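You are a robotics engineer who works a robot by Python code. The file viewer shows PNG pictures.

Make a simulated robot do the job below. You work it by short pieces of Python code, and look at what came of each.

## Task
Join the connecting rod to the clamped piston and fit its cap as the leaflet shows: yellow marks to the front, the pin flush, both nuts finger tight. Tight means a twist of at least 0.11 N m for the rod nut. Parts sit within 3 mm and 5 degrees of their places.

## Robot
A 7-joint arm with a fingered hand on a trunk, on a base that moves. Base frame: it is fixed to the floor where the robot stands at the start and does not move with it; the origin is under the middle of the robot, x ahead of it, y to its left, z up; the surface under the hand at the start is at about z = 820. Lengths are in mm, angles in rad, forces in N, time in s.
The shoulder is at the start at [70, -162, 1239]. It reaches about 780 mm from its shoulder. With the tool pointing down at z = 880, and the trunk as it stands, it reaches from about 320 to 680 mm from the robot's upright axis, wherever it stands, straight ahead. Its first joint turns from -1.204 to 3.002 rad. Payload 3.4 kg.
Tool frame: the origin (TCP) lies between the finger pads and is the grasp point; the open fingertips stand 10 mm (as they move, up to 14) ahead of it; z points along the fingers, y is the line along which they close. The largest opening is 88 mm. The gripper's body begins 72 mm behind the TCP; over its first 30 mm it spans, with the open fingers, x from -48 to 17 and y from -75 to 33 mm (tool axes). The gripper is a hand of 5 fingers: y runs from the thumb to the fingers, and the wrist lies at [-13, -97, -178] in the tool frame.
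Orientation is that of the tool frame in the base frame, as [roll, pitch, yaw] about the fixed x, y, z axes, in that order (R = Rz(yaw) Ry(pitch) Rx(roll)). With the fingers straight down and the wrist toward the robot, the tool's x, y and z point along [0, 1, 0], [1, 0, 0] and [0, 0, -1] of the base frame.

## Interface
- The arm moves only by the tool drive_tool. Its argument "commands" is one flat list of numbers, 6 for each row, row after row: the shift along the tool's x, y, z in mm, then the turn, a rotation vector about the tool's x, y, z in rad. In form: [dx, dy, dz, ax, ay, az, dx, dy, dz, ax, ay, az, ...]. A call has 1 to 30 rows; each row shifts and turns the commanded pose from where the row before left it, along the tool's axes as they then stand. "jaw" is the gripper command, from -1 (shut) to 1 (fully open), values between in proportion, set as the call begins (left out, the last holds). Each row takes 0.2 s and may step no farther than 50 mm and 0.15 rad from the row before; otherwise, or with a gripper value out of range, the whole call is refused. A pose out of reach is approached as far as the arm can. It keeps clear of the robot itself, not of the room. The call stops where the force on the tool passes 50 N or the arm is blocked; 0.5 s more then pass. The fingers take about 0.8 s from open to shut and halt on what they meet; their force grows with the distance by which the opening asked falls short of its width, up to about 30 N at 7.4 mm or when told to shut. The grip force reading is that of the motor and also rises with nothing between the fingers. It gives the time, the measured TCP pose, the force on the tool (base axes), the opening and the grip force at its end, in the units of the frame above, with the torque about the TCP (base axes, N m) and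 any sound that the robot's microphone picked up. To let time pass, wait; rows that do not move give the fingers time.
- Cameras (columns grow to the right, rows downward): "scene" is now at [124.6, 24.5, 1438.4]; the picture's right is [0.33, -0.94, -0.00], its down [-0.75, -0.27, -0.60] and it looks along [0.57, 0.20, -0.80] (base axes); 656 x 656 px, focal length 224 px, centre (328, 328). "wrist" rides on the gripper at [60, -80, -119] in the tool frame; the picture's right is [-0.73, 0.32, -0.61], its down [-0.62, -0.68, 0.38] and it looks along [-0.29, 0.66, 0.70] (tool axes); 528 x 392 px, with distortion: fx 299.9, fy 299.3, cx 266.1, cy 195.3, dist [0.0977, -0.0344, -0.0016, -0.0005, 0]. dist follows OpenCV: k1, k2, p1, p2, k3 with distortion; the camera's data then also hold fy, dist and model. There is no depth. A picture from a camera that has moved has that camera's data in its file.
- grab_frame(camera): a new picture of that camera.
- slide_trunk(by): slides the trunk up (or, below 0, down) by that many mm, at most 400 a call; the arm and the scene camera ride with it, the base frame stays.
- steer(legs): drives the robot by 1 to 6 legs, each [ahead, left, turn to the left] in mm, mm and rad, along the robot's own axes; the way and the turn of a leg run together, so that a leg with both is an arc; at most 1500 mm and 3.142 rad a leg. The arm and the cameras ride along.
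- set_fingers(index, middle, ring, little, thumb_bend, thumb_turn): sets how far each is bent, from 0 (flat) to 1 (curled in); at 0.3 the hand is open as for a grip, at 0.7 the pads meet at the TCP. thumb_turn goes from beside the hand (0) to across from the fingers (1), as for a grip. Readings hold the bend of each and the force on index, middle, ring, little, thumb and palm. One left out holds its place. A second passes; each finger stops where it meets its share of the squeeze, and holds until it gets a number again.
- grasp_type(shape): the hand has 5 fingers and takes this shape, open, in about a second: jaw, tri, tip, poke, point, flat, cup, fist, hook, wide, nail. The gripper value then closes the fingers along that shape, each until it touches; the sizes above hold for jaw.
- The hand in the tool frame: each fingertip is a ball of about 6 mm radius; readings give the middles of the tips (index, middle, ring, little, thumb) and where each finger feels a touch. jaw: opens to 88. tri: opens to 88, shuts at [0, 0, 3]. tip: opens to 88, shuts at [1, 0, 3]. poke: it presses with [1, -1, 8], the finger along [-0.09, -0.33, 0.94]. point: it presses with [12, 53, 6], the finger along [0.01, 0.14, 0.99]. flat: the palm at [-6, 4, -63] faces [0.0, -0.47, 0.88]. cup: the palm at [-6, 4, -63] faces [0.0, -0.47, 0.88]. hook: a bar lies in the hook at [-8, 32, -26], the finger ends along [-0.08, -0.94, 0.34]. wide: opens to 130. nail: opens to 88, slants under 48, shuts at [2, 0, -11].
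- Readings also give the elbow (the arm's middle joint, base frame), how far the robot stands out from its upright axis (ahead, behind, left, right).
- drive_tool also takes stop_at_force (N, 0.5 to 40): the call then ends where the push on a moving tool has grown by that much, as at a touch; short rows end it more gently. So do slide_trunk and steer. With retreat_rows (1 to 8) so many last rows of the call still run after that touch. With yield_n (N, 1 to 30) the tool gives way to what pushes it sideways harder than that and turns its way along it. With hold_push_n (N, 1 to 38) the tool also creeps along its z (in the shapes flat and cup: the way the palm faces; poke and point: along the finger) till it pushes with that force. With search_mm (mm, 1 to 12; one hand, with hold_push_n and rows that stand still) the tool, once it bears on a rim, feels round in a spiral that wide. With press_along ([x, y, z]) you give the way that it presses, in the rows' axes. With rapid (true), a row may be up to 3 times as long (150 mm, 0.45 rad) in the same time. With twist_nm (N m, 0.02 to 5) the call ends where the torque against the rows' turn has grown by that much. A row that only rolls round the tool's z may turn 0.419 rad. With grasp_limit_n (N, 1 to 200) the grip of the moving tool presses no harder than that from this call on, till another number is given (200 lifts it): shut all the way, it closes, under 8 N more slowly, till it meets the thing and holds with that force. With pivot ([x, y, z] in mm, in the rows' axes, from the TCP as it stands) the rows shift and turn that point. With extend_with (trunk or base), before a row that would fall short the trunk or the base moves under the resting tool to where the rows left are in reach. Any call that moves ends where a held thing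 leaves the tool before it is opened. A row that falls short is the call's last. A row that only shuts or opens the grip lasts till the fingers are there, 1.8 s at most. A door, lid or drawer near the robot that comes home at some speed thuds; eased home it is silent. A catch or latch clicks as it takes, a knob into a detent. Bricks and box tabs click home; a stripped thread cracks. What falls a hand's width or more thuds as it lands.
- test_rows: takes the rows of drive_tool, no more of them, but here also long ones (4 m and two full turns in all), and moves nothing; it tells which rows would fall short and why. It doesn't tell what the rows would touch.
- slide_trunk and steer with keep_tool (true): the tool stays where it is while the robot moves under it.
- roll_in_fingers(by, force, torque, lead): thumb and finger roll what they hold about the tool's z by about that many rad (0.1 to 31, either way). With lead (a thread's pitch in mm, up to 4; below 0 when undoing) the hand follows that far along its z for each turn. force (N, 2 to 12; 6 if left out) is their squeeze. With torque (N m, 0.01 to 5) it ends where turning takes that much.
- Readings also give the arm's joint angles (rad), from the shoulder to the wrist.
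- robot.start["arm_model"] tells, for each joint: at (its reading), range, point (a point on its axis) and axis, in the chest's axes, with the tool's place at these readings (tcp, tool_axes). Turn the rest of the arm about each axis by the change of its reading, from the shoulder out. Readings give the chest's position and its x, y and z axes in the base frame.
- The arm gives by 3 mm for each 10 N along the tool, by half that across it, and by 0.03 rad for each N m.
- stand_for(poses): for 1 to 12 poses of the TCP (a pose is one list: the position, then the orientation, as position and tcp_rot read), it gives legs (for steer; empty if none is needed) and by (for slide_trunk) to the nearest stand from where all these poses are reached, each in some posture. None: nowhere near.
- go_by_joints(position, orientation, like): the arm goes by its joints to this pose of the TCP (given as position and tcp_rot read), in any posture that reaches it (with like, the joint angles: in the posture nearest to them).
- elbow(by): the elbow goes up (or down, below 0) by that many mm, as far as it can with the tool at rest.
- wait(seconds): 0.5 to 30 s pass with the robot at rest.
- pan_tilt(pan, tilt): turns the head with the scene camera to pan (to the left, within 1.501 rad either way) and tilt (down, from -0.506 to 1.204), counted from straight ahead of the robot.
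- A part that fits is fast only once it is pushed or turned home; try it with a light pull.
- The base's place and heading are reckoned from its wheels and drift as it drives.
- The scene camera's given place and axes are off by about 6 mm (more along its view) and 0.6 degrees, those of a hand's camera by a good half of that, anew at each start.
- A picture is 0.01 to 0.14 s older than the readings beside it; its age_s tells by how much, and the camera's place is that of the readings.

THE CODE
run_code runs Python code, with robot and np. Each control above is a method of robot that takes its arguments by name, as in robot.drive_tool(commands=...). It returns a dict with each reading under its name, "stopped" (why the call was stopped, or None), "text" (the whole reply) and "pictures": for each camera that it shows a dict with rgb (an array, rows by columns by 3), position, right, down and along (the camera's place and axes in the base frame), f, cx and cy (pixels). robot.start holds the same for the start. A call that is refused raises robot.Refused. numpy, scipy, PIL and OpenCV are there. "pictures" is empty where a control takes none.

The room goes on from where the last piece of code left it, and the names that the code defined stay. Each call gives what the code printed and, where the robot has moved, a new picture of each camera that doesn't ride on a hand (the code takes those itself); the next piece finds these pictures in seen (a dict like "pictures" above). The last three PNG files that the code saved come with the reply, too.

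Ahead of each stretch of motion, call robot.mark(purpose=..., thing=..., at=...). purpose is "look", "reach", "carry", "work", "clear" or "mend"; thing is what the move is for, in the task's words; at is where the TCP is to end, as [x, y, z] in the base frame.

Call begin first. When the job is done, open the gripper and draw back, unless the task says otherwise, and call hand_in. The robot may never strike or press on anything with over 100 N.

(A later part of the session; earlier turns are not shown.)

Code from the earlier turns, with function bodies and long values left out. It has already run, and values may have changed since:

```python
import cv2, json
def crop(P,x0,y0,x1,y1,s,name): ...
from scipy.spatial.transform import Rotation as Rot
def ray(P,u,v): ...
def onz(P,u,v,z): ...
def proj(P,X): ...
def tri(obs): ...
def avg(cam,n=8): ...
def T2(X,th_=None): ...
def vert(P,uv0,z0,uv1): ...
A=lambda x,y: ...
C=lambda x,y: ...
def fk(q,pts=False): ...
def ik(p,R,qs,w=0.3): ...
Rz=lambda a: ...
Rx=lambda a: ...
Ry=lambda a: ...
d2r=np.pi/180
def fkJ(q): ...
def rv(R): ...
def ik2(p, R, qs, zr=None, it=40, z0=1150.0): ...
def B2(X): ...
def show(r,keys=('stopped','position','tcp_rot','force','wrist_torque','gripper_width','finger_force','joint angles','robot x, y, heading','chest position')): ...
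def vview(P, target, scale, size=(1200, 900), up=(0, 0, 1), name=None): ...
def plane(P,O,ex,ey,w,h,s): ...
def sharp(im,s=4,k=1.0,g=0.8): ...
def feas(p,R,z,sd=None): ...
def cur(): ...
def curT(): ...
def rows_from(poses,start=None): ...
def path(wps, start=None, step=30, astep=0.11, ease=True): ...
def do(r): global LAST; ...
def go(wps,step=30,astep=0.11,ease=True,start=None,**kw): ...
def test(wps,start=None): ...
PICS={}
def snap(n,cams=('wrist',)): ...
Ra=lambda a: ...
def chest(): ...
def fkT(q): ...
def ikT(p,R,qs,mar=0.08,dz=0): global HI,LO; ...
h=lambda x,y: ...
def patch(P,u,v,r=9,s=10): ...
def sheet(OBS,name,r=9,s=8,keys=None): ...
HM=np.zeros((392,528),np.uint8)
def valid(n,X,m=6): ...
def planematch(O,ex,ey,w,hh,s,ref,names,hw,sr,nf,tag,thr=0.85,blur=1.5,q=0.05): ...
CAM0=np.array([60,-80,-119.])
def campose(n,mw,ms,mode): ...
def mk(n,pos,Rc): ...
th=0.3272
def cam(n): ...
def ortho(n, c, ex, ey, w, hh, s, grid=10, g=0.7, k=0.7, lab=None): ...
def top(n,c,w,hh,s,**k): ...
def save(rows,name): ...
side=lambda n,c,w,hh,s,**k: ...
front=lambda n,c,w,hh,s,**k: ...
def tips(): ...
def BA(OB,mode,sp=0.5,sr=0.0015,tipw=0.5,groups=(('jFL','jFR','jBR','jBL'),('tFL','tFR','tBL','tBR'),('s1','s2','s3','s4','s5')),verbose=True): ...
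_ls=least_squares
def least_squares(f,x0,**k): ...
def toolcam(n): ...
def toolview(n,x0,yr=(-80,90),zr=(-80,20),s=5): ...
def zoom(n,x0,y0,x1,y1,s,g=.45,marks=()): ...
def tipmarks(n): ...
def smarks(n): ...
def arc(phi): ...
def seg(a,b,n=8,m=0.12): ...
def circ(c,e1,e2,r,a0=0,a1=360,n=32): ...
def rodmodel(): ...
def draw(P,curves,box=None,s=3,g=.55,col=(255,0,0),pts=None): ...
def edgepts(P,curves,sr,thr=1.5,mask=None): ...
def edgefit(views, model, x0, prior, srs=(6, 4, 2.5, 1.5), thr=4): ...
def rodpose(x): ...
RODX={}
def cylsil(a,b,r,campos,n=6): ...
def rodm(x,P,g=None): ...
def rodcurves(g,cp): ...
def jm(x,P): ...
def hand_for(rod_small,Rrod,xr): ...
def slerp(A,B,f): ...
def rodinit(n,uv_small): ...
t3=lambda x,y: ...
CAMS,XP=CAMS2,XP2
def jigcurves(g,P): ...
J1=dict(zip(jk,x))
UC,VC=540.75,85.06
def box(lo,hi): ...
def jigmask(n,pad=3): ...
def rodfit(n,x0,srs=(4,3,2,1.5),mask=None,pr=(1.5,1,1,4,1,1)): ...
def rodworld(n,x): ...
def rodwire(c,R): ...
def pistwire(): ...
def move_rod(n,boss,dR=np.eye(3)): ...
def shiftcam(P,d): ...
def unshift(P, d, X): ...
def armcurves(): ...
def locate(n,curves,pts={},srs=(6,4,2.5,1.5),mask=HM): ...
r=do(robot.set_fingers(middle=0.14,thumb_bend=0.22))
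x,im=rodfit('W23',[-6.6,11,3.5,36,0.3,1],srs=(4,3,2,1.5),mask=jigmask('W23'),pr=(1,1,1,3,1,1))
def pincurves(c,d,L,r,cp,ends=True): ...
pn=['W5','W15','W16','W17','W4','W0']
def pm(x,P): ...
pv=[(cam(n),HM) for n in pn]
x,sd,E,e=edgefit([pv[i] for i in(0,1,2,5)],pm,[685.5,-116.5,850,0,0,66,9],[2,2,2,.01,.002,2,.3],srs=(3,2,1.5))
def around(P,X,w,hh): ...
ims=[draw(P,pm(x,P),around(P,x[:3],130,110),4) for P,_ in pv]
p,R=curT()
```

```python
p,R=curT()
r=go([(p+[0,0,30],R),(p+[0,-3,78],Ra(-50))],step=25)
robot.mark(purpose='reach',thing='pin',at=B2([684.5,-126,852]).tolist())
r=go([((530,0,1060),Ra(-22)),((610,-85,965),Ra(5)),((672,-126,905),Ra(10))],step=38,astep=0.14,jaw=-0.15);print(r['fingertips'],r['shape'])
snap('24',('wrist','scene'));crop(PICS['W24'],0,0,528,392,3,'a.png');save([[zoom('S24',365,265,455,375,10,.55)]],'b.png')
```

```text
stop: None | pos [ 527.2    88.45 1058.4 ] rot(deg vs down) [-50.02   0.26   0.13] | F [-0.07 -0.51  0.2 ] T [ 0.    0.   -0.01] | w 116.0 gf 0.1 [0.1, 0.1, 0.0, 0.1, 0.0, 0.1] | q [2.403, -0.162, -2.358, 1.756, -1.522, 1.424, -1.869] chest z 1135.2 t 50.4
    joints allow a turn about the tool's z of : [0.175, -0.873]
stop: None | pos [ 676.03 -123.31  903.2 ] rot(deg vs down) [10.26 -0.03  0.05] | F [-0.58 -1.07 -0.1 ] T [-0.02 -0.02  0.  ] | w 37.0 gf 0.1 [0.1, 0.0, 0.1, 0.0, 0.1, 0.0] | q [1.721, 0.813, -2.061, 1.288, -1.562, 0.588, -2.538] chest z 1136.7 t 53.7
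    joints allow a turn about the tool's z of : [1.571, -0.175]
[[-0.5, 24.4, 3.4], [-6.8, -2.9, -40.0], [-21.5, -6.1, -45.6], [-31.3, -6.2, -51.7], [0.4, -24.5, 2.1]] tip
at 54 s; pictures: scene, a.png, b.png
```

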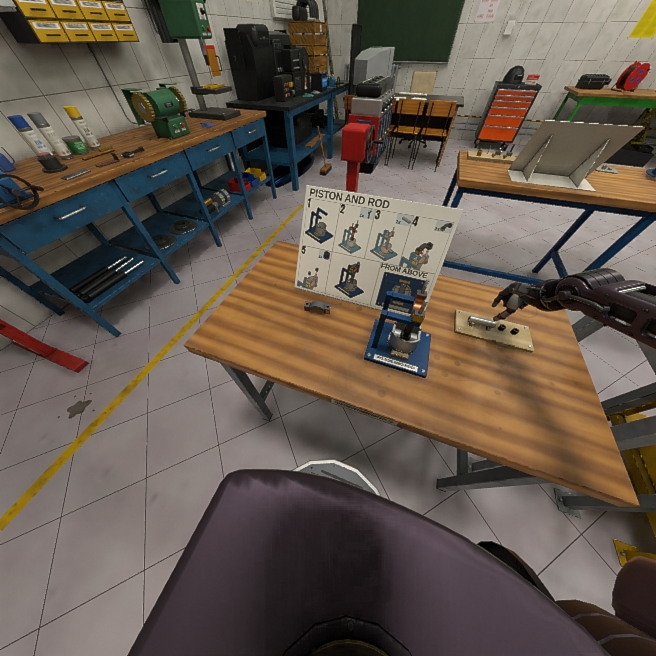

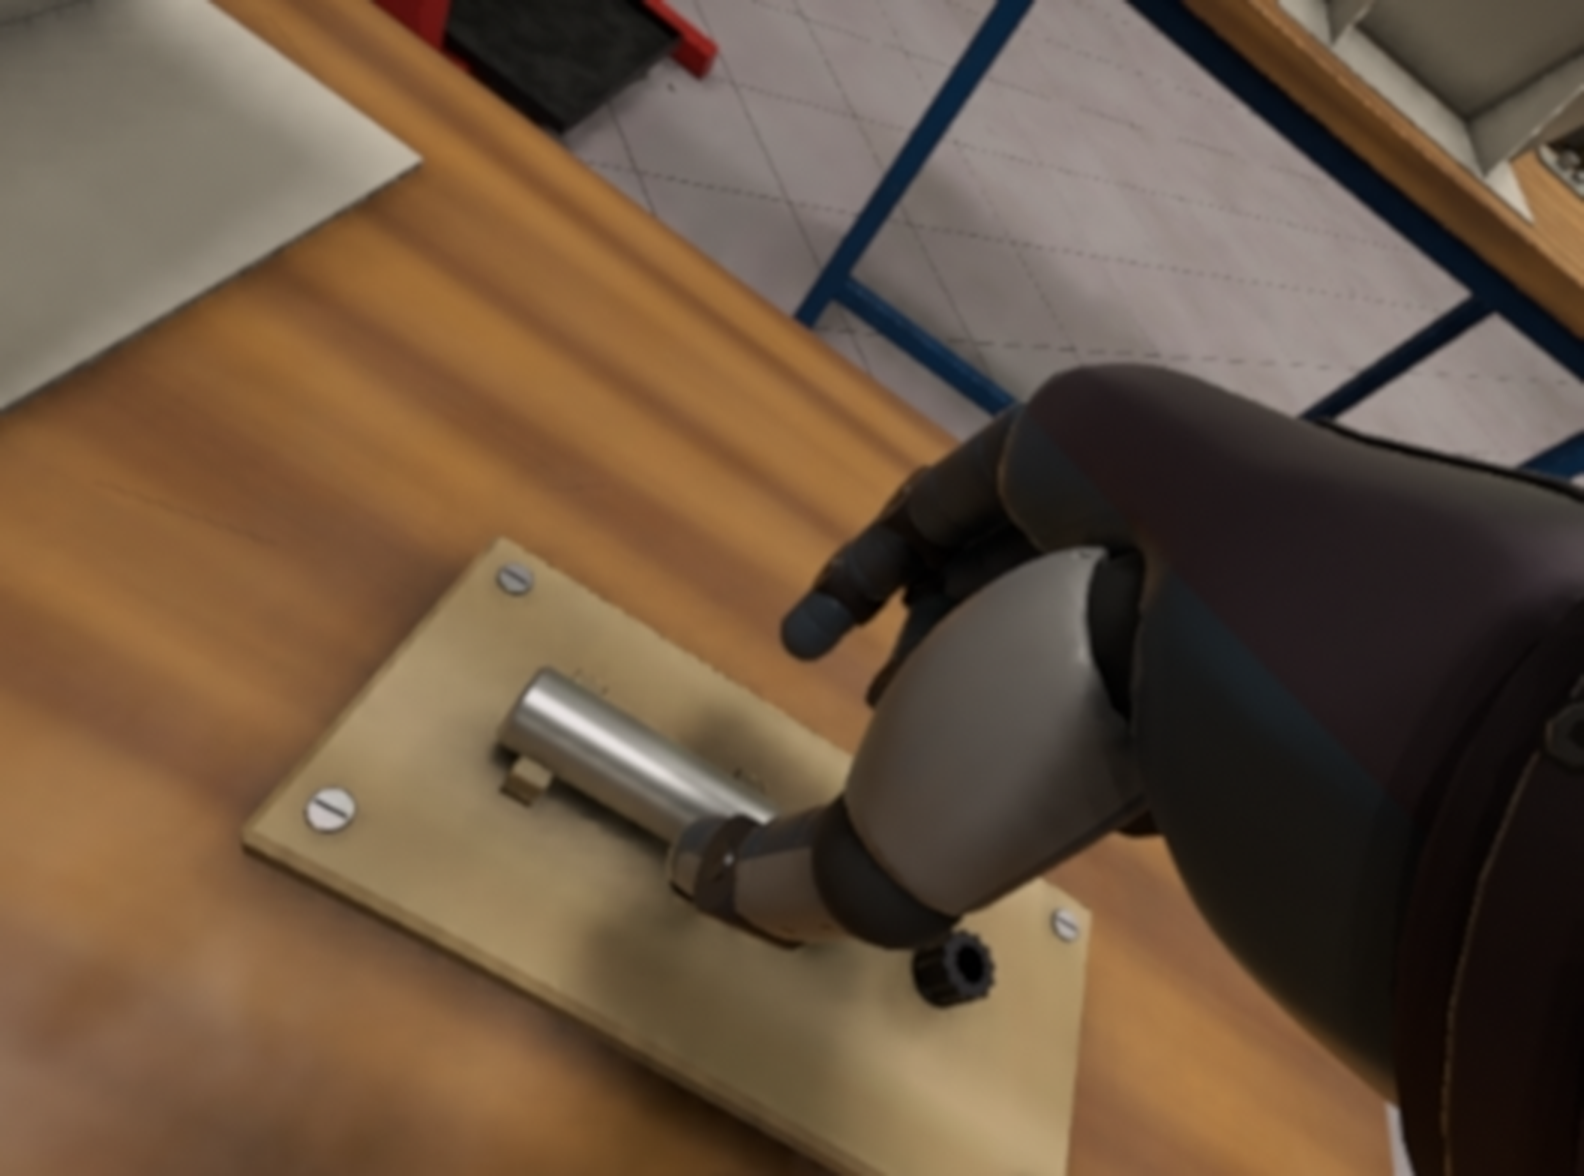

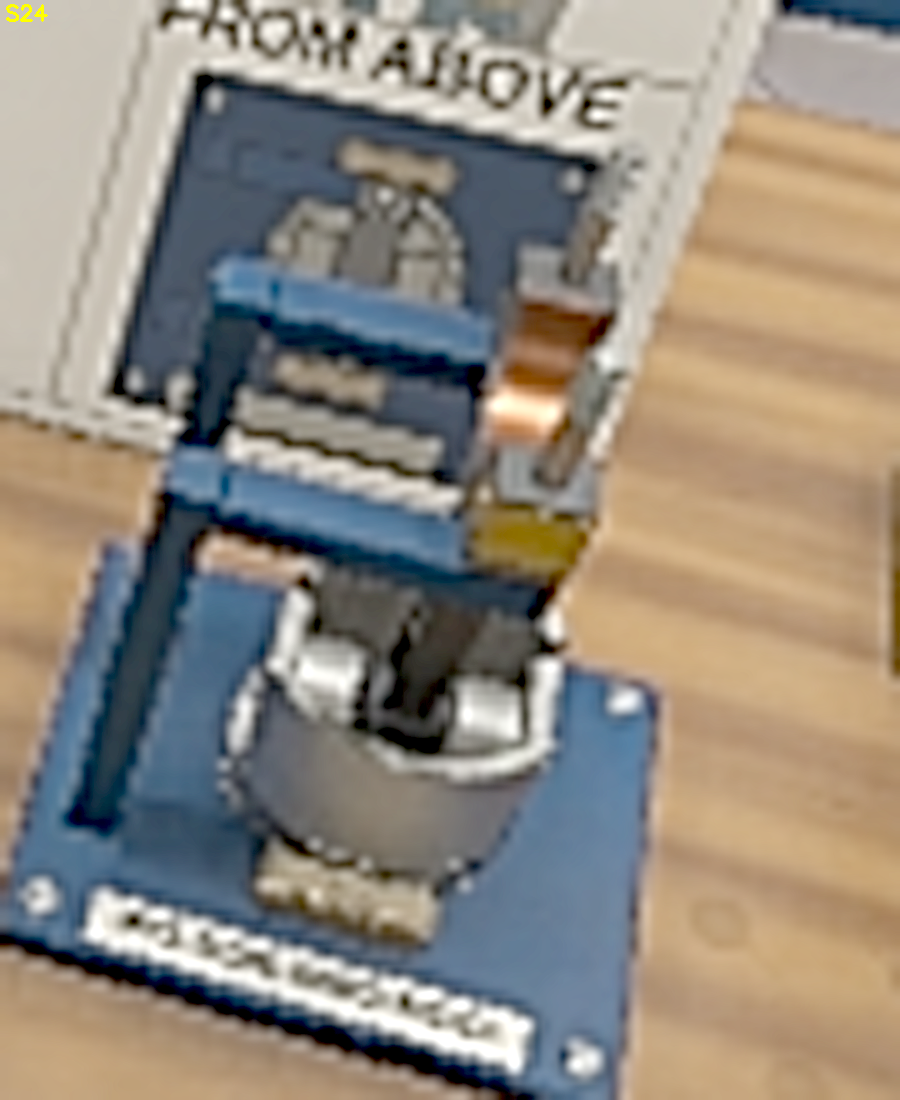

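```python
def blob(n,uv,r,bright=True):
    # centre of a screw head by ellipse fit to its outline
    P=PICS[n];s=6;im=patch(P,uv[0],uv[1],r,s).astype(float);bg=np.median(np.r_[im[0],im[-1],im[:,0],im[:,-1]],0)
    ch=lambda a:a[...,2]/(a.sum(-1)+1);d=np.abs(ch(im)-ch(bg));m=(d>0.5*np.percentile(d,92)).astype(np.uint8)
    m=cv2.morphologyEx(m,cv2.MORPH_CLOSE,np.ones((9,9),np.uint8));cs=cv2.findContours(m,cv2.RETR_EXTERNAL,cv2.CHAIN_APPROX_NONE)[0]
    M=cv2.moments(cv2.convexHull(max(cs,key=cv2.contourArea)));return (uv[0]+M['m10']/M['m00']/s-r,uv[1]+M['m01']/M['m00']/s-r)
def pnp(n,pts,store=True):
    CAMS.pop(n,None);P=cam(n)
    def f(d):
        Q=shiftcam(P,d);return np.r_[np.ravel([(proj(Q,T2(XP[k]))[0]-uv)/.35 for k,uv in pts.items()]),d/[1,1,1,.002,.002,.002]]
    r=_ls(f,np.zeros(6));d=r.x;print(n,'cam corr',d[:3],np.degrees(d[3:]),'res',r.fun[:-6]*.35)
    Q=shiftcam(P,d)
    if store:
        Qb=dict(Q)
        for k in('position','right','down','along'):Qb[k]=Rz(th)@Q[k]
        CAMS[n]=Qb
    p=Rz(-th)@PICS[n]['tcp'][0];off=P['position']+d[:3]+Rot.from_rotvec(d[3:]).as_matrix()@(p-P['position'])-p;print('   true TCP - read TCP',off)
    return off
pts={'tFL':blob('W24',t3(330,809),14),'tBL':blob('W24',t3(514,578),11),'tBR':blob('W24',t3(1065,925),9)};print(pts,t3(330,809),t3(514,578),t3(1065,925))
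off=pnp('W24',pts)
pn=['W5','W15','W16','W24','W17','W0'];pv=[(cam(n),None) for n in pn]
m24=np.zeros((392,528),np.uint8);m24[262:,215:]=1;pv[3]=(pv[3][0],m24);pv[4]=(pv[4][0],np.pad(np.ones((207,528),np.uint8),((185,0),(0,0))))
def pm(x,P):
    M=pincurves(x[:3],(x[3],1,x[4]),x[5],x[6],P['position']);return M
x,sd,E,e=edgefit(pv,pm,[684.5,-117.5,849,0,0,66,9],[2,2,2,.005,.002,2,.02],srs=(2,1.5,1.2),thr=6);print(x,sd,e);PIN0=x
ims=[draw(P,pm(x,P),around(P,x[:3],130,110),4,pts=Ei) for (P,_),Ei in zip(pv,E)];save([ims[:3],ims[3:]],'a.png')
def nutcurves(c,r,hh,cp,rin=4):
    c=np.array(c,float);w=cp-c;w[2]=0;w/=np.linalg.norm(w);w2=np.cross([0,0,1],w);top_=c+[0,0,hh]
    return cylsil(c+[0,0,2],top_-[0,0,2],r,cp,5)+[circ(c,w,w2,r-.3,-60,60,7),circ(top_,-w,w2,r-.3,-60,60,7)]
NUT={}
for k,c0,nn in(('n1',(688,-175.7),['W5','W15','W16','W14','W0']),('n2',(686,-207.5),['W5','W15','W16','W24','W13','W0'])):
    vs=[(cam(n),None) for n in nn];fm=lambda x,P:nutcurves((x[0],x[1],x[2]),x[3],x[4],P['position'])
    x,sd,E,e=edgefit(vs,fm,[*c0,832,7.2,16],[2,2,1,.5,1.5],srs=(4,2.5,1.5));NUT[k]=x;print(k,x,sd,e)
    ims=[draw(P,fm(x,P),around(P,x[:3]+[0,0,8],50,50),6,pts=Ei) for (P,_),Ei in zip(vs,E)]
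save([ims],'b.png')
```

```text
{'tFL': (109.70511412333475, 269.27841849938005), 'tBL': (171.56502918374227, 192.13595720900528), 'tBR': (355.1067371594794, 307.4781090090664)} (109.66666666666667, 269.3333333333333) (171.0, 192.33333333333334) (354.6666666666667, 308.0)
W24 cam corr [ 0.37 -0.85 -0.45] [-0.03  0.   -0.04] res [ 0.03 -0.08  0.05  0.12 -0.04  0.02]
   true TCP - read TCP [ 0.34 -0.97 -0.43]
[ 684.12 -118.1   848.59    0.     -0.     66.62    9.44] [0.14 0.08 0.15 0.   0.   0.15 0.04] 0.30733622619510936
n1 [ 688.88 -175.63  833.65    7.49   12.53] [0.34 0.06 0.31 0.06 0.2 ] 0.15822298989316963
n2 [ 687.96 -208.43  832.44    7.62   12.55] [0.14 0.05 0.13 0.05 0.19] 0.18456561491082019
at 54 s; pictures: a.png, b.png
```

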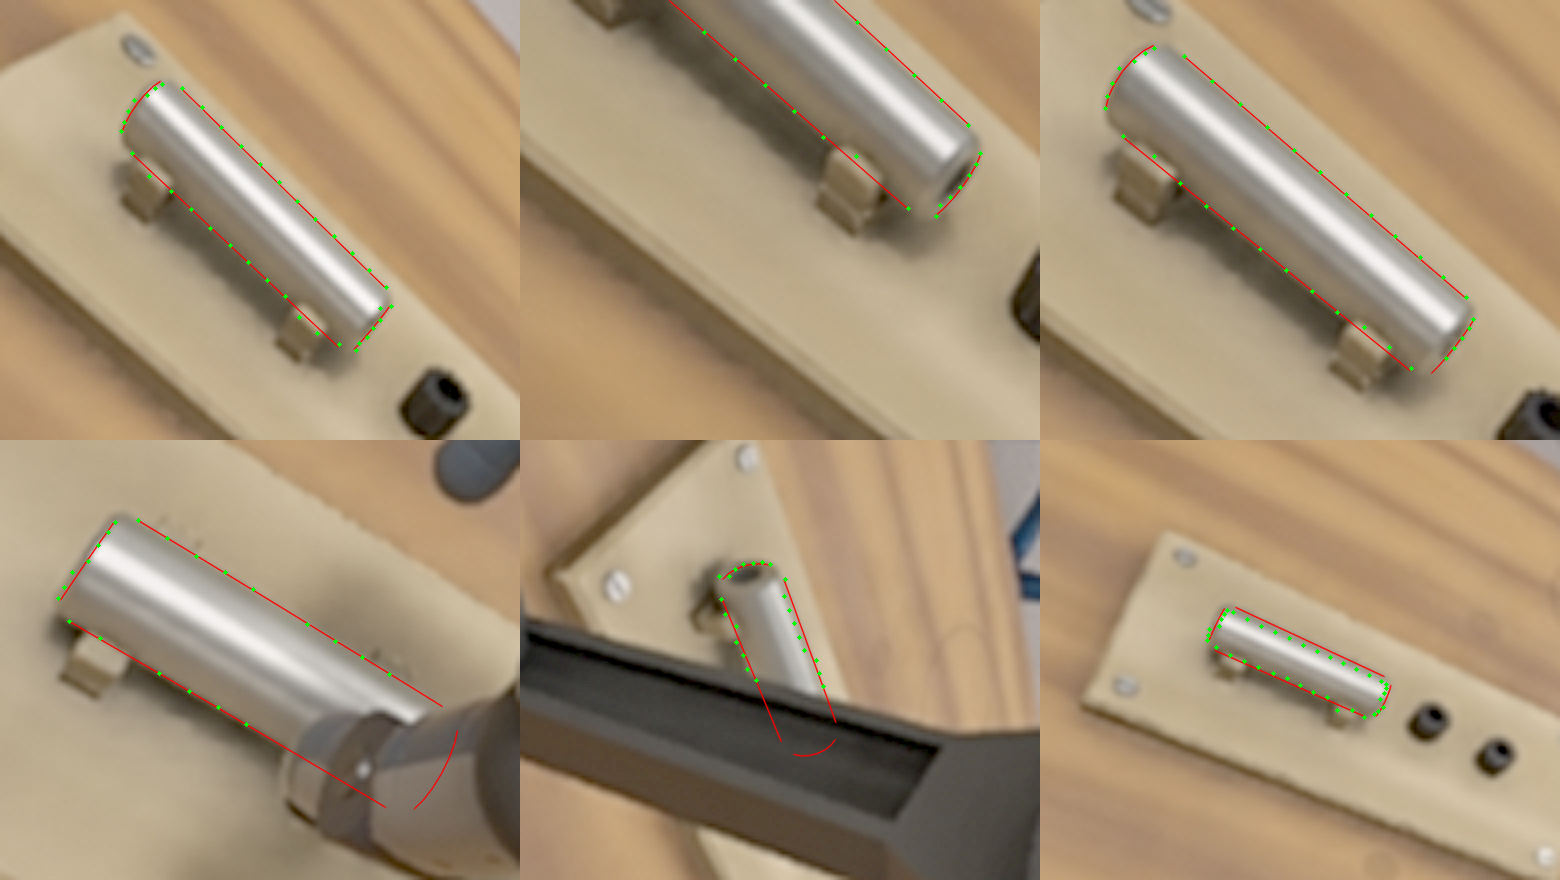

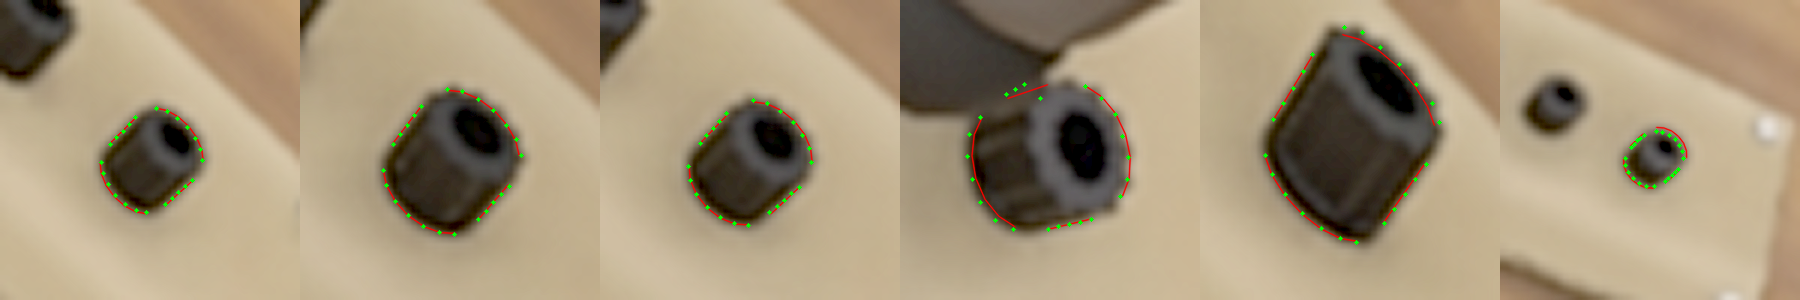

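```python
tg=np.array([683.8,-125.5,851.4])
r=go([(tg+[0,-1,16],Ra(10))],step=14)
r=go([(tg,Ra(10))],step=5,stop_at_force=4);print(tips()[[0,4]])
p,R=curT()
if np.abs(p-tg).max()>1.6 and r['stopped'] is None: r=go([(tg,Ra(10))],step=5);print(tips()[[0,4]])
def grip(j,n=1,**k): return do(robot.drive_tool(commands=[0.]*6*n,jaw=j,**k))
r=grip(-1,grasp_limit_n=20);print(r['fingertips'])
snap('25');crop(PICS['W25'],0,0,528,392,3,'a.png')
```

```text
stop: None | pos [ 682.07 -129.8   870.  ] rot(deg vs down) [10.26 -0.03  0.05] | F [ 0.67  0.41 -0.2 ] T [0.02 0.02 0.01] | w 37.0 gf 0.0 [0.1, 0.1, 0.1, 0.1, 0.0, 0.0] | q [1.623, 0.78, -2.04, 1.196, -1.534, 0.527, -2.602] chest z 1136.7 t 55.5
    joints allow a turn about the tool's z of : [1.571, 0.0]
stop: None | pos [ 684.43 -125.64  850.  ] rot(deg vs down) [ 9.74 -0.08  0.11] | F [-0.19 -0.25 -0.3 ] T [-0.02  0.01 -0.02] | w 37.0 gf 0.1 [0.1, 0.0, 0.0, 0.0, 0.0, 0.0] | q [1.585, 0.756, -2.051, 1.175, -1.569, 0.489, -2.569] chest z 1136.7 t 57.0
    joints allow a turn about the tool's z of : [1.571, 0.0]
[[ 708.84 -125.51  846.6 ]
 [ 659.93 -124.93  847.96]]
stop: None | pos [ 684.84 -125.99  849.4 ] rot(deg vs down) [ 9.74 -0.08  0.11] | F [ 2.53 -0.33 -0.2 ] T [ 0.01 -0.    0.01] | w 12.1 gf 20.1 [20.3, 0.0, 0.1, 0.0, 18.3, 0.0] | q [1.585, 0.756, -2.051, 1.175, -1.569, 0.489, -2.569] chest z 1136.7 t 58.9
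    mean force : [0.82, 0.33, -0.3]
    touch : [[-0.1, 9.4, 3.2], None, None, None, [-0.1, -8.9, 1.6]]
    joints allow a turn about the tool's z of : [1.571, 0.0]
[[0.1, 12.0, 3.2], [-6.4, -3.7, -43.5], [-21.2, -5.6, -50.2], [-30.3, -7.4, -54.9], [-0.1, -13.3, 2.2]]
at 59 s; pictures: scene, a.png
```

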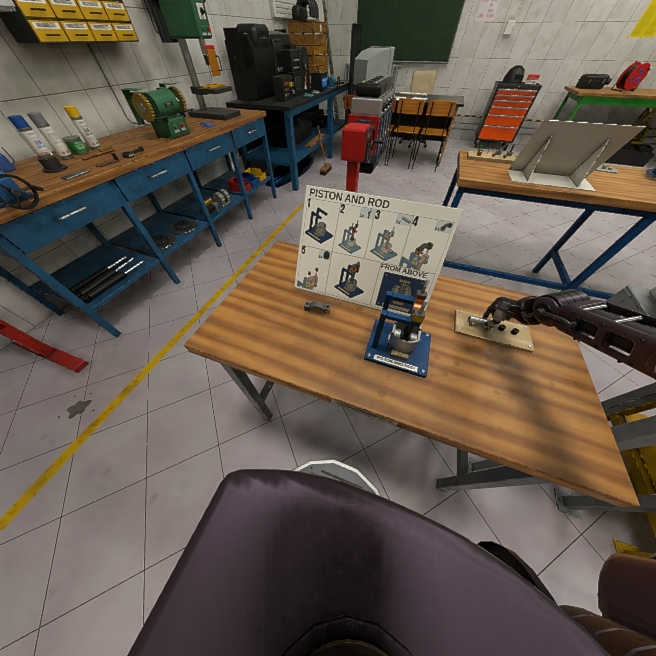

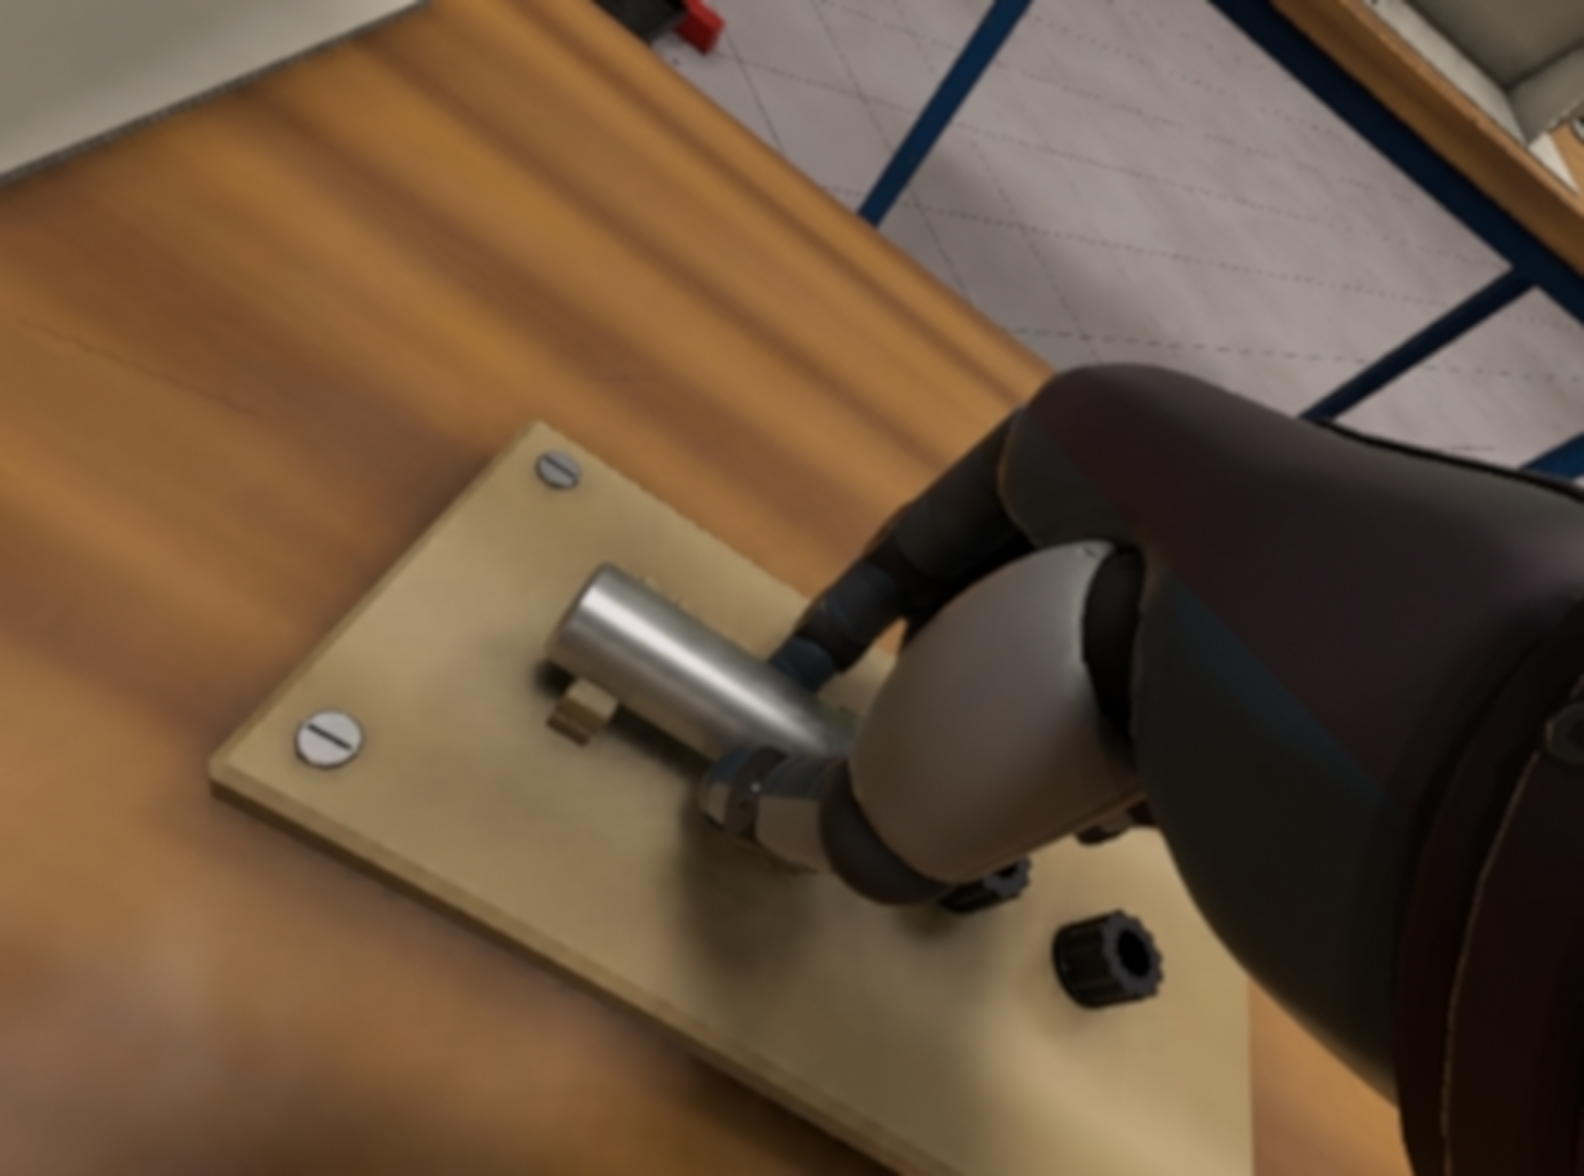

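```python
CMD=None
def go(wps,step=30,astep=0.11,ease=True,al=0.6,**kw):
    global CMD
    p,R=curT()
    if CMD is not None and np.linalg.norm(CMD[0]-p)<6: p,R=p+al*(CMD[0]-p),slerp(R,CMD[1],al)
    r=do(robot.drive_tool(commands=rows_from(path(wps,(p,R),step,astep,ease),(p,R)),**kw))
    CMD=None if (r['stopped'] or 'hold_push_n' in kw or 'yield_n' in kw) else (np.array(wps[-1][0],float),wps[-1][1])
    return r
robot.mark(purpose='carry',thing='pin',at=B2([UC,42,871]).tolist())
p,R=curT()
r=go([(p+[0,0,12],R),(p+[-8,2,32],R),((610,-75,888),Ra(10)),((555,-40,874),Ra(10)),((UC,-30,871),Ra(10))],step=24)
snap('26',('wrist','scene'));crop(PICS['W26'],0,0,528,392,3,'a.png')
```

```text
stop: None | pos [537.79 -28.13 872.2 ] rot(deg vs down) [10.14  0.3  -0.14] | F [ 0.98 -0.54 -1.1 ] T [-0.04 -0.01  0.01] | w 11.8 gf 19.7 [18.8, 0.1, 0.0, 0.0, 18.7, 0.0] | q [1.717, 0.955, -2.096, 2.056, -2.375, 0.84, -1.595] chest z 1134.7 t 61.4
    touch : [[-0.1, 9.1, 2.6], None, None, None, [-0.2, -10.3, 1.7]]
    joints allow a turn about the tool's z of : [2.269, -0.524]
at 61 s; pictures: scene, a.png
```

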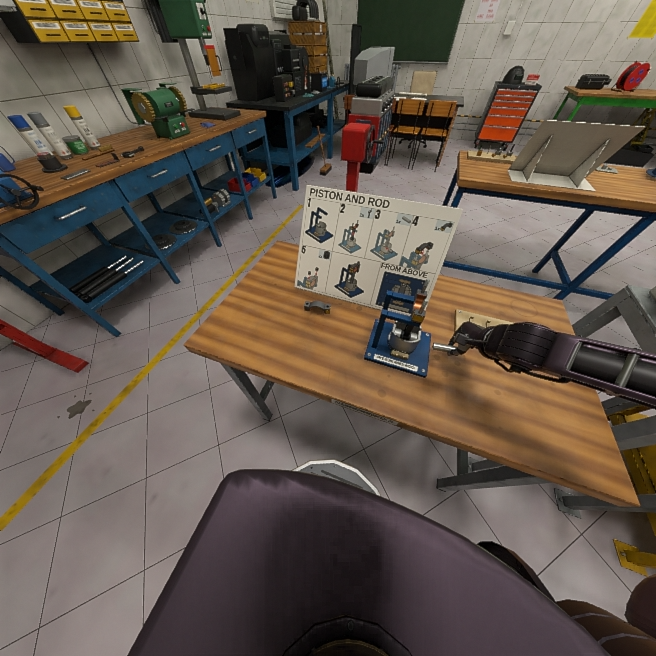

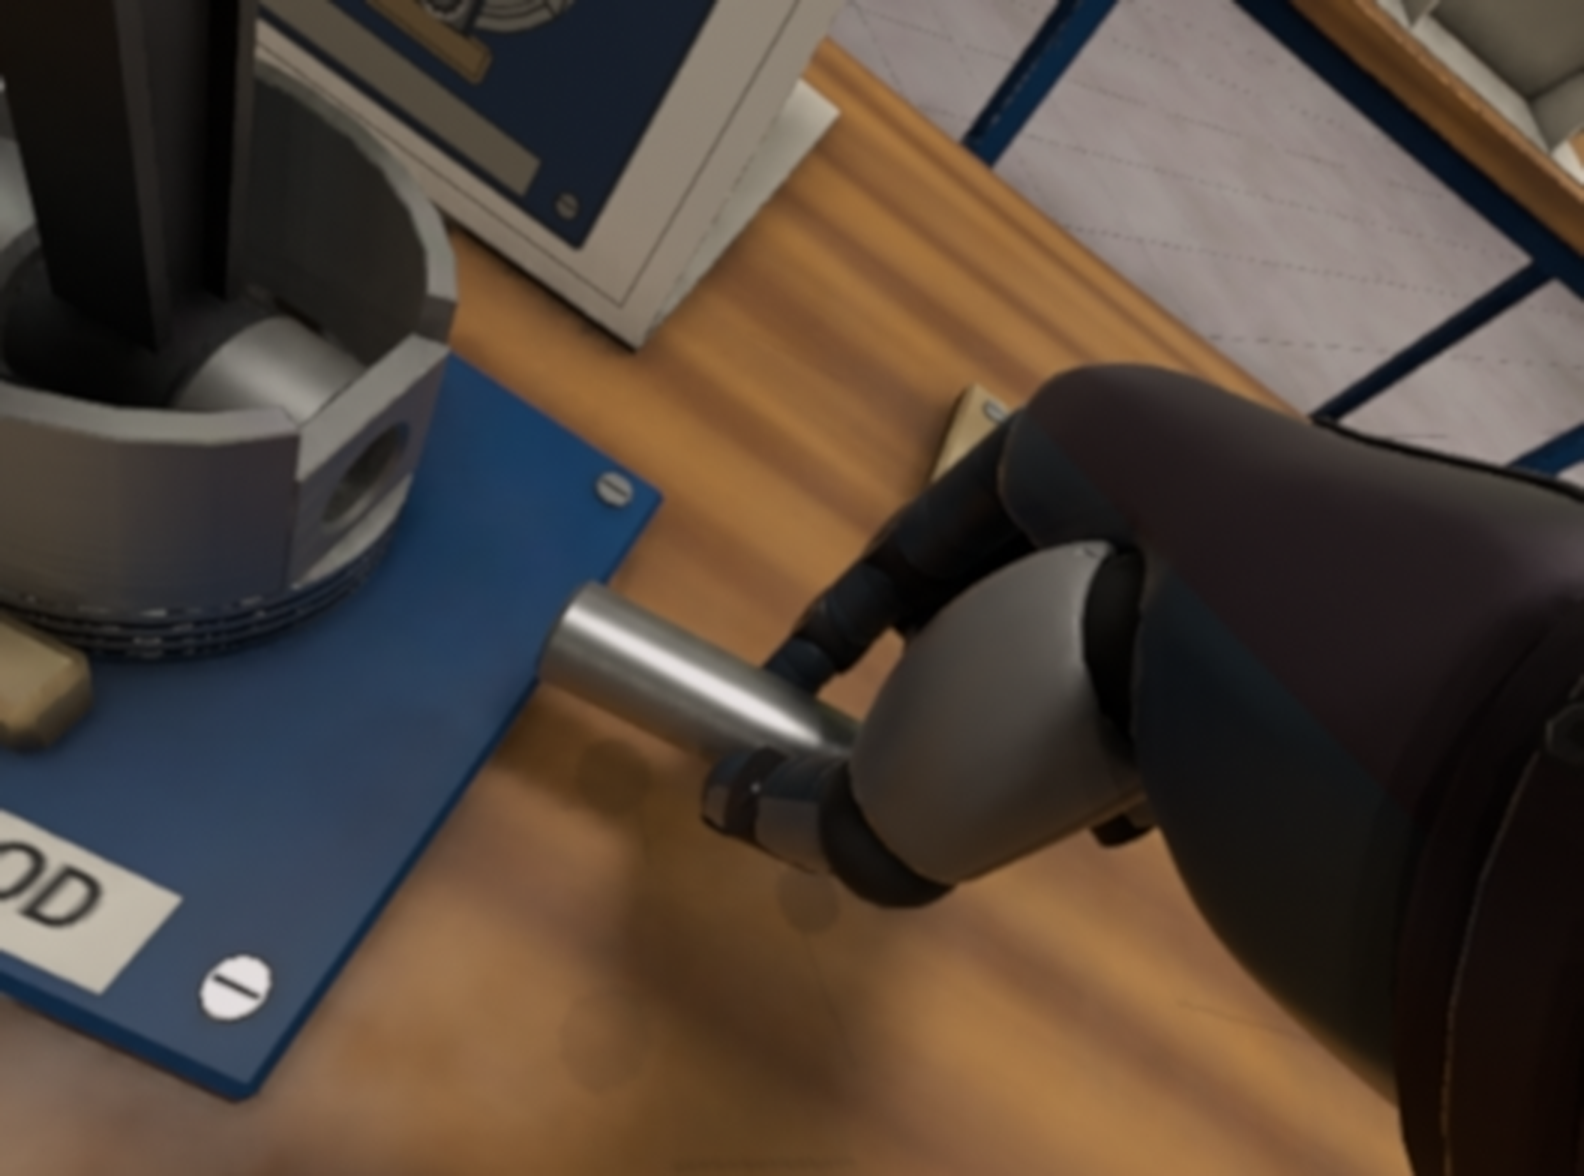

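```python
pts={'jFR':blob('W26',t3(236,987),16),'jBR':blob('W26',t3(614,489),9),'lBR':t3(567,206),'s1':t3(612,776)}
off=pnp('W26',pts)
pts={'tFL':blob('W25',t3(329,738),15),'tBL':blob('W25',t3(558,469),11)};off25=pnp('W25',pts)
mk25=np.zeros((392,528),np.uint8);cv2.fillPoly(mk25,[np.array([(250,220),(275,190),(528,100),(528,392),(228,392),(228,252),(250,245),(282,248),(280,236)])],1)
def pinT(x): # x: pinch point (y,z), distance to left end, pitch (left end down), yaw  -> tool frame
    d=Rz(x[4]*d2r)@Ry(-x[3]*d2r)@np.array([1.,0,0]);c=np.array([0,x[0],x[1]]);return c+d*x[2],d
def pinmodel(x,P):
    e,d=pinT(x);L=67
    if 'hand' in P: p,R=P['hand'];e,d=p+R@e,R@d
    M=pincurves(e-d*L/2,d,L,9.15,P['position']);return [M[0][5:],M[1][5:],M[2]] if 'hand' not in P else [M[0][7:],M[1][7:],M[2]]
x25,sd,E,e=edgefit([(toolcam('W25'),mk25)],pinmodel,[0,1,41.5,9.7,0],[1,.5,2,.2,2],srs=(3,2,1.5));print(x25,sd,e)
im0=draw(toolcam('W25'),pinmodel(x25,toolcam('W25')),(160,170,300,280),5,pts=E[0])
PS=dict(cam('S26'),hand=(curT()[0]+off,curT()[1]))
x26,sd,E,e=edgefit([(toolcam('W26'),mk25)],pinmodel,x25+[0,0,0,2,-2],[.5,.3,.3,5,5],srs=(6,4,2,1.5));print(x26,sd,e)
im1=draw(toolcam('W26'),pinmodel(x26,toolcam('W26')),(160,170,300,280),5,pts=E[0]);save([[im0,im1]],'a.png')
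save([[draw(PS,pinmodel(x26,PS),(405,320,475,370),14),zoom('S26',405,320,475,370,14,.55)]],'b.png')
e_,d_=pinT(x26);p,R=curT();print('left end',p+off+R@e_,'dir deg',np.degrees(R@d_))
```

```text
W26 cam corr [ 0.17 -0.35 -1.41] [-0.01 -0.01  0.03] res [-0.08 -0.12 -0.89  1.45  0.26 -0.6   0.7  -0.58]
   true TCP - read TCP [ 0.2  -0.32 -1.4 ]
W25 cam corr [-0.38  1.01 -0.66] [0.03 0.04 0.01] res [-0.03 -0.09 -0.06  0.13]
   true TCP - read TCP [-0.46  1.09 -0.73]
[-2.44 -3.48 41.69  9.69  0.1 ] [0.63 0.98 0.17 0.2  0.49] 0.19886172313175102
[-2.53 -3.38 40.87 18.69 -0.39] [0.27 0.3  0.1  1.61 1.15] 0.1299039615992839
left end [535.26  11.37 868.07] dir deg [-0.31 56.66 -8.51]
at 61 s; pictures: a.png, b.png
```

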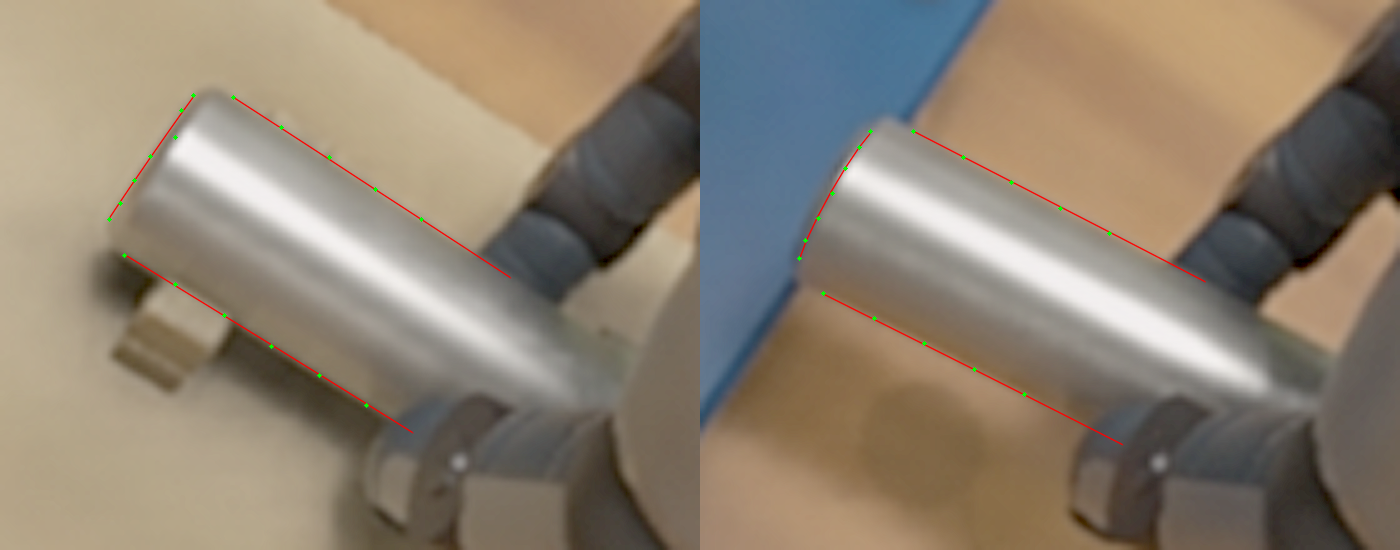

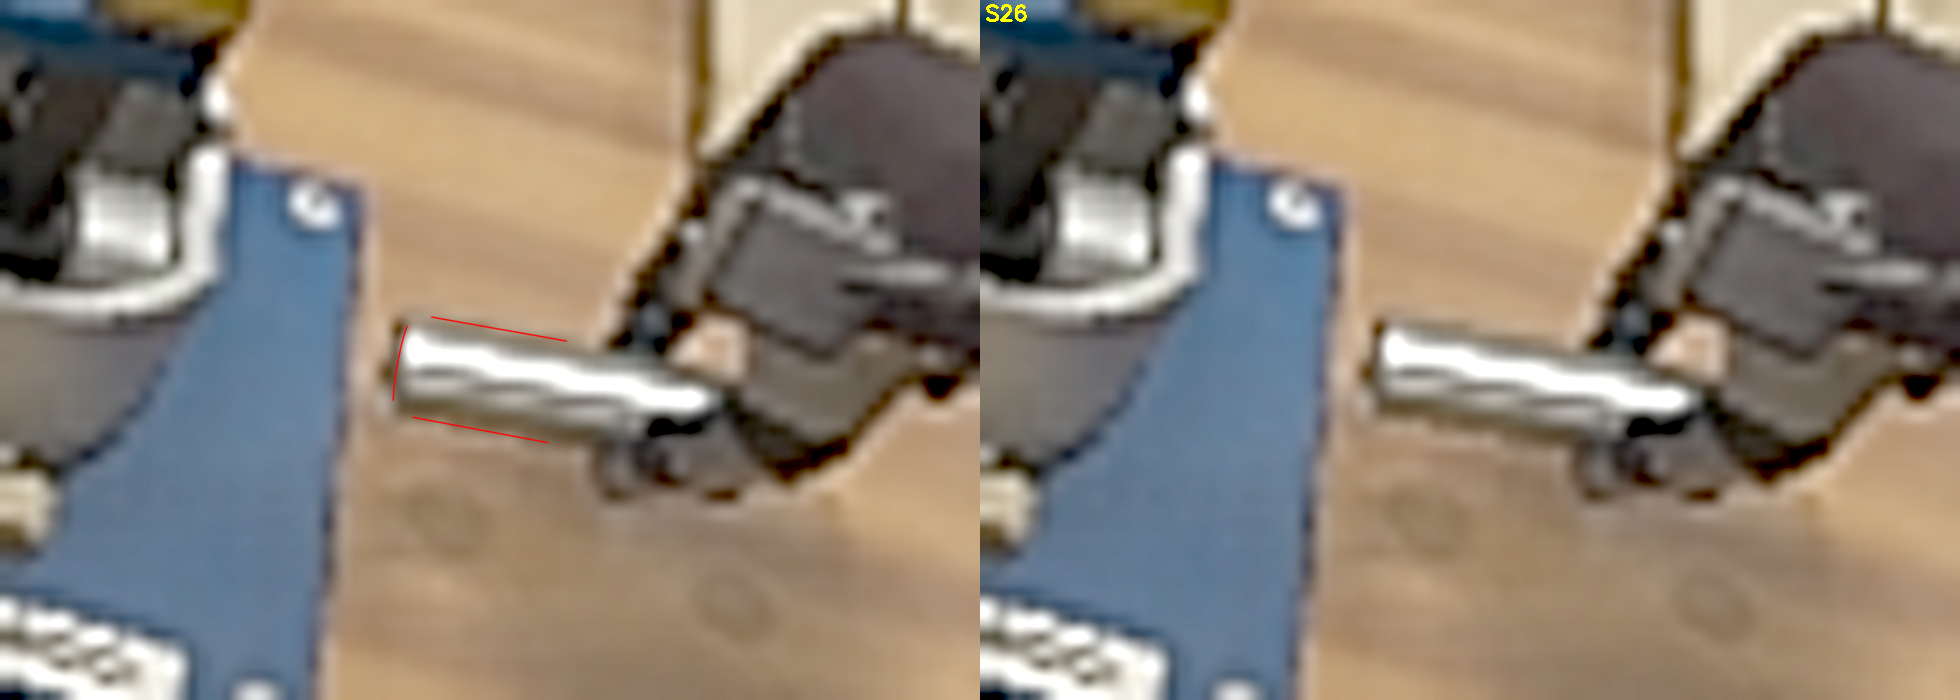

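```python
def pinmodel(x,P):
    e,d=pinT(x);L=67
    if 'hand' in P: p,R=P['hand'];e,d=p+R@e,R@d
    M=pincurves(e-d*L/2,d,L,x[5],P['position']);n=len(M[0])
    return [seg(M[0][5],M[0][-1],14,0),seg(M[1][5],M[1][-1],14,0),M[2]]
x25,sd,E,e=edgefit([(toolcam('W25'),mk25)],pinmodel,[-.3,.1,41.7,9.7,0,9.45],[.3,.3,2,.1,.5,.5],srs=(3,2,1.5));print(x25,sd,e)
def pinfit(n,x0,off,mask=mk25):
    x,sd,E,e=edgefit([(toolcam(n),mask)],pinmodel,x0,[.4,.15,.5,6,2,.01],srs=(5,3,2,1.5))
    e_,d_=pinT(x);p,R=PICS[n]['tcp'];p,R=Rz(-th)@p,Rz(-th)@R
    print(n,x,sd,round(e,2),'left end',p+off+R@e_,'dir deg',np.degrees(R@d_));return x,draw(toolcam(n),pinmodel(x,toolcam(n)),(60,100,320,300),5,pts=E[0])
x26,im=pinfit('W26',x25+[0,0,0,8,0,0],off)
ZB=869.3;VF=VC-34.7
def pin_to(x,end,off):
    e_,d_=pinT(x);p,R=curT();d=R@d_;ax=np.cross(d,[0,1,0]);Rn=Rot.from_rotvec(ax/np.linalg.norm(ax)*np.arcsin(np.linalg.norm(ax))).as_matrix()@R
    return np.array(end,float)-off-Rn@e_,Rn
w=pin_to(x26,(UC,VF-8,ZB),off);print(w[0])
r=go([w],step=10,astep=0.05,grasp_limit_n=200,jaw=-1);snap('27',('wrist',));crop(PICS['W27'],0,0,528,392,3,'a.png')
x27,im=pinfit('W27',x26,off);save([[im]],'b.png')
```

```text
[-0.21  0.04 41.19  9.7   0.18  9.45] [0.19 0.27 0.1  0.1  0.29 0.05] 0.10800034559406671
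W26 [-0.47  0.1  40.3  21.42  1.42  9.44] [0.19 0.16 0.12 1.31 0.96 0.01] 0.16 left end [538.49  11.07 862.82] dir deg [  1.37  56.17 -11.21]
[541.02   2.35 870.79]
stop: None | pos [539.09   1.2  870.3 ] rot(deg vs down) [21.2   0.48  0.91] | F [-0.79 -0.47 -1.5 ] T [0.04 0.04 0.02] | w 10.0 gf 29.8 [27.4, 0.0, 0.1, 0.0, 27.3, 0.0] | q [1.632, 0.963, -2.033, 2.023, -2.393, 0.67, -1.531] chest z 1134.7 t 62.9
    touch : [[-0.7, 8.7, 2.5], None, None, None, [-4.0, -8.8, 1.7]]
    joints allow a turn about the tool's z of : [2.443, -1.571]
W27 [ 3.72  0.1  40.98 17.48 -6.36  9.44] [0.28 0.15 0.36 4.87 2.77 0.01] 0.54 left end [538.    41.57 871.38] dir deg [-7.   56.75  3.62]
at 63 s; pictures: scene, a.png, b.png
```

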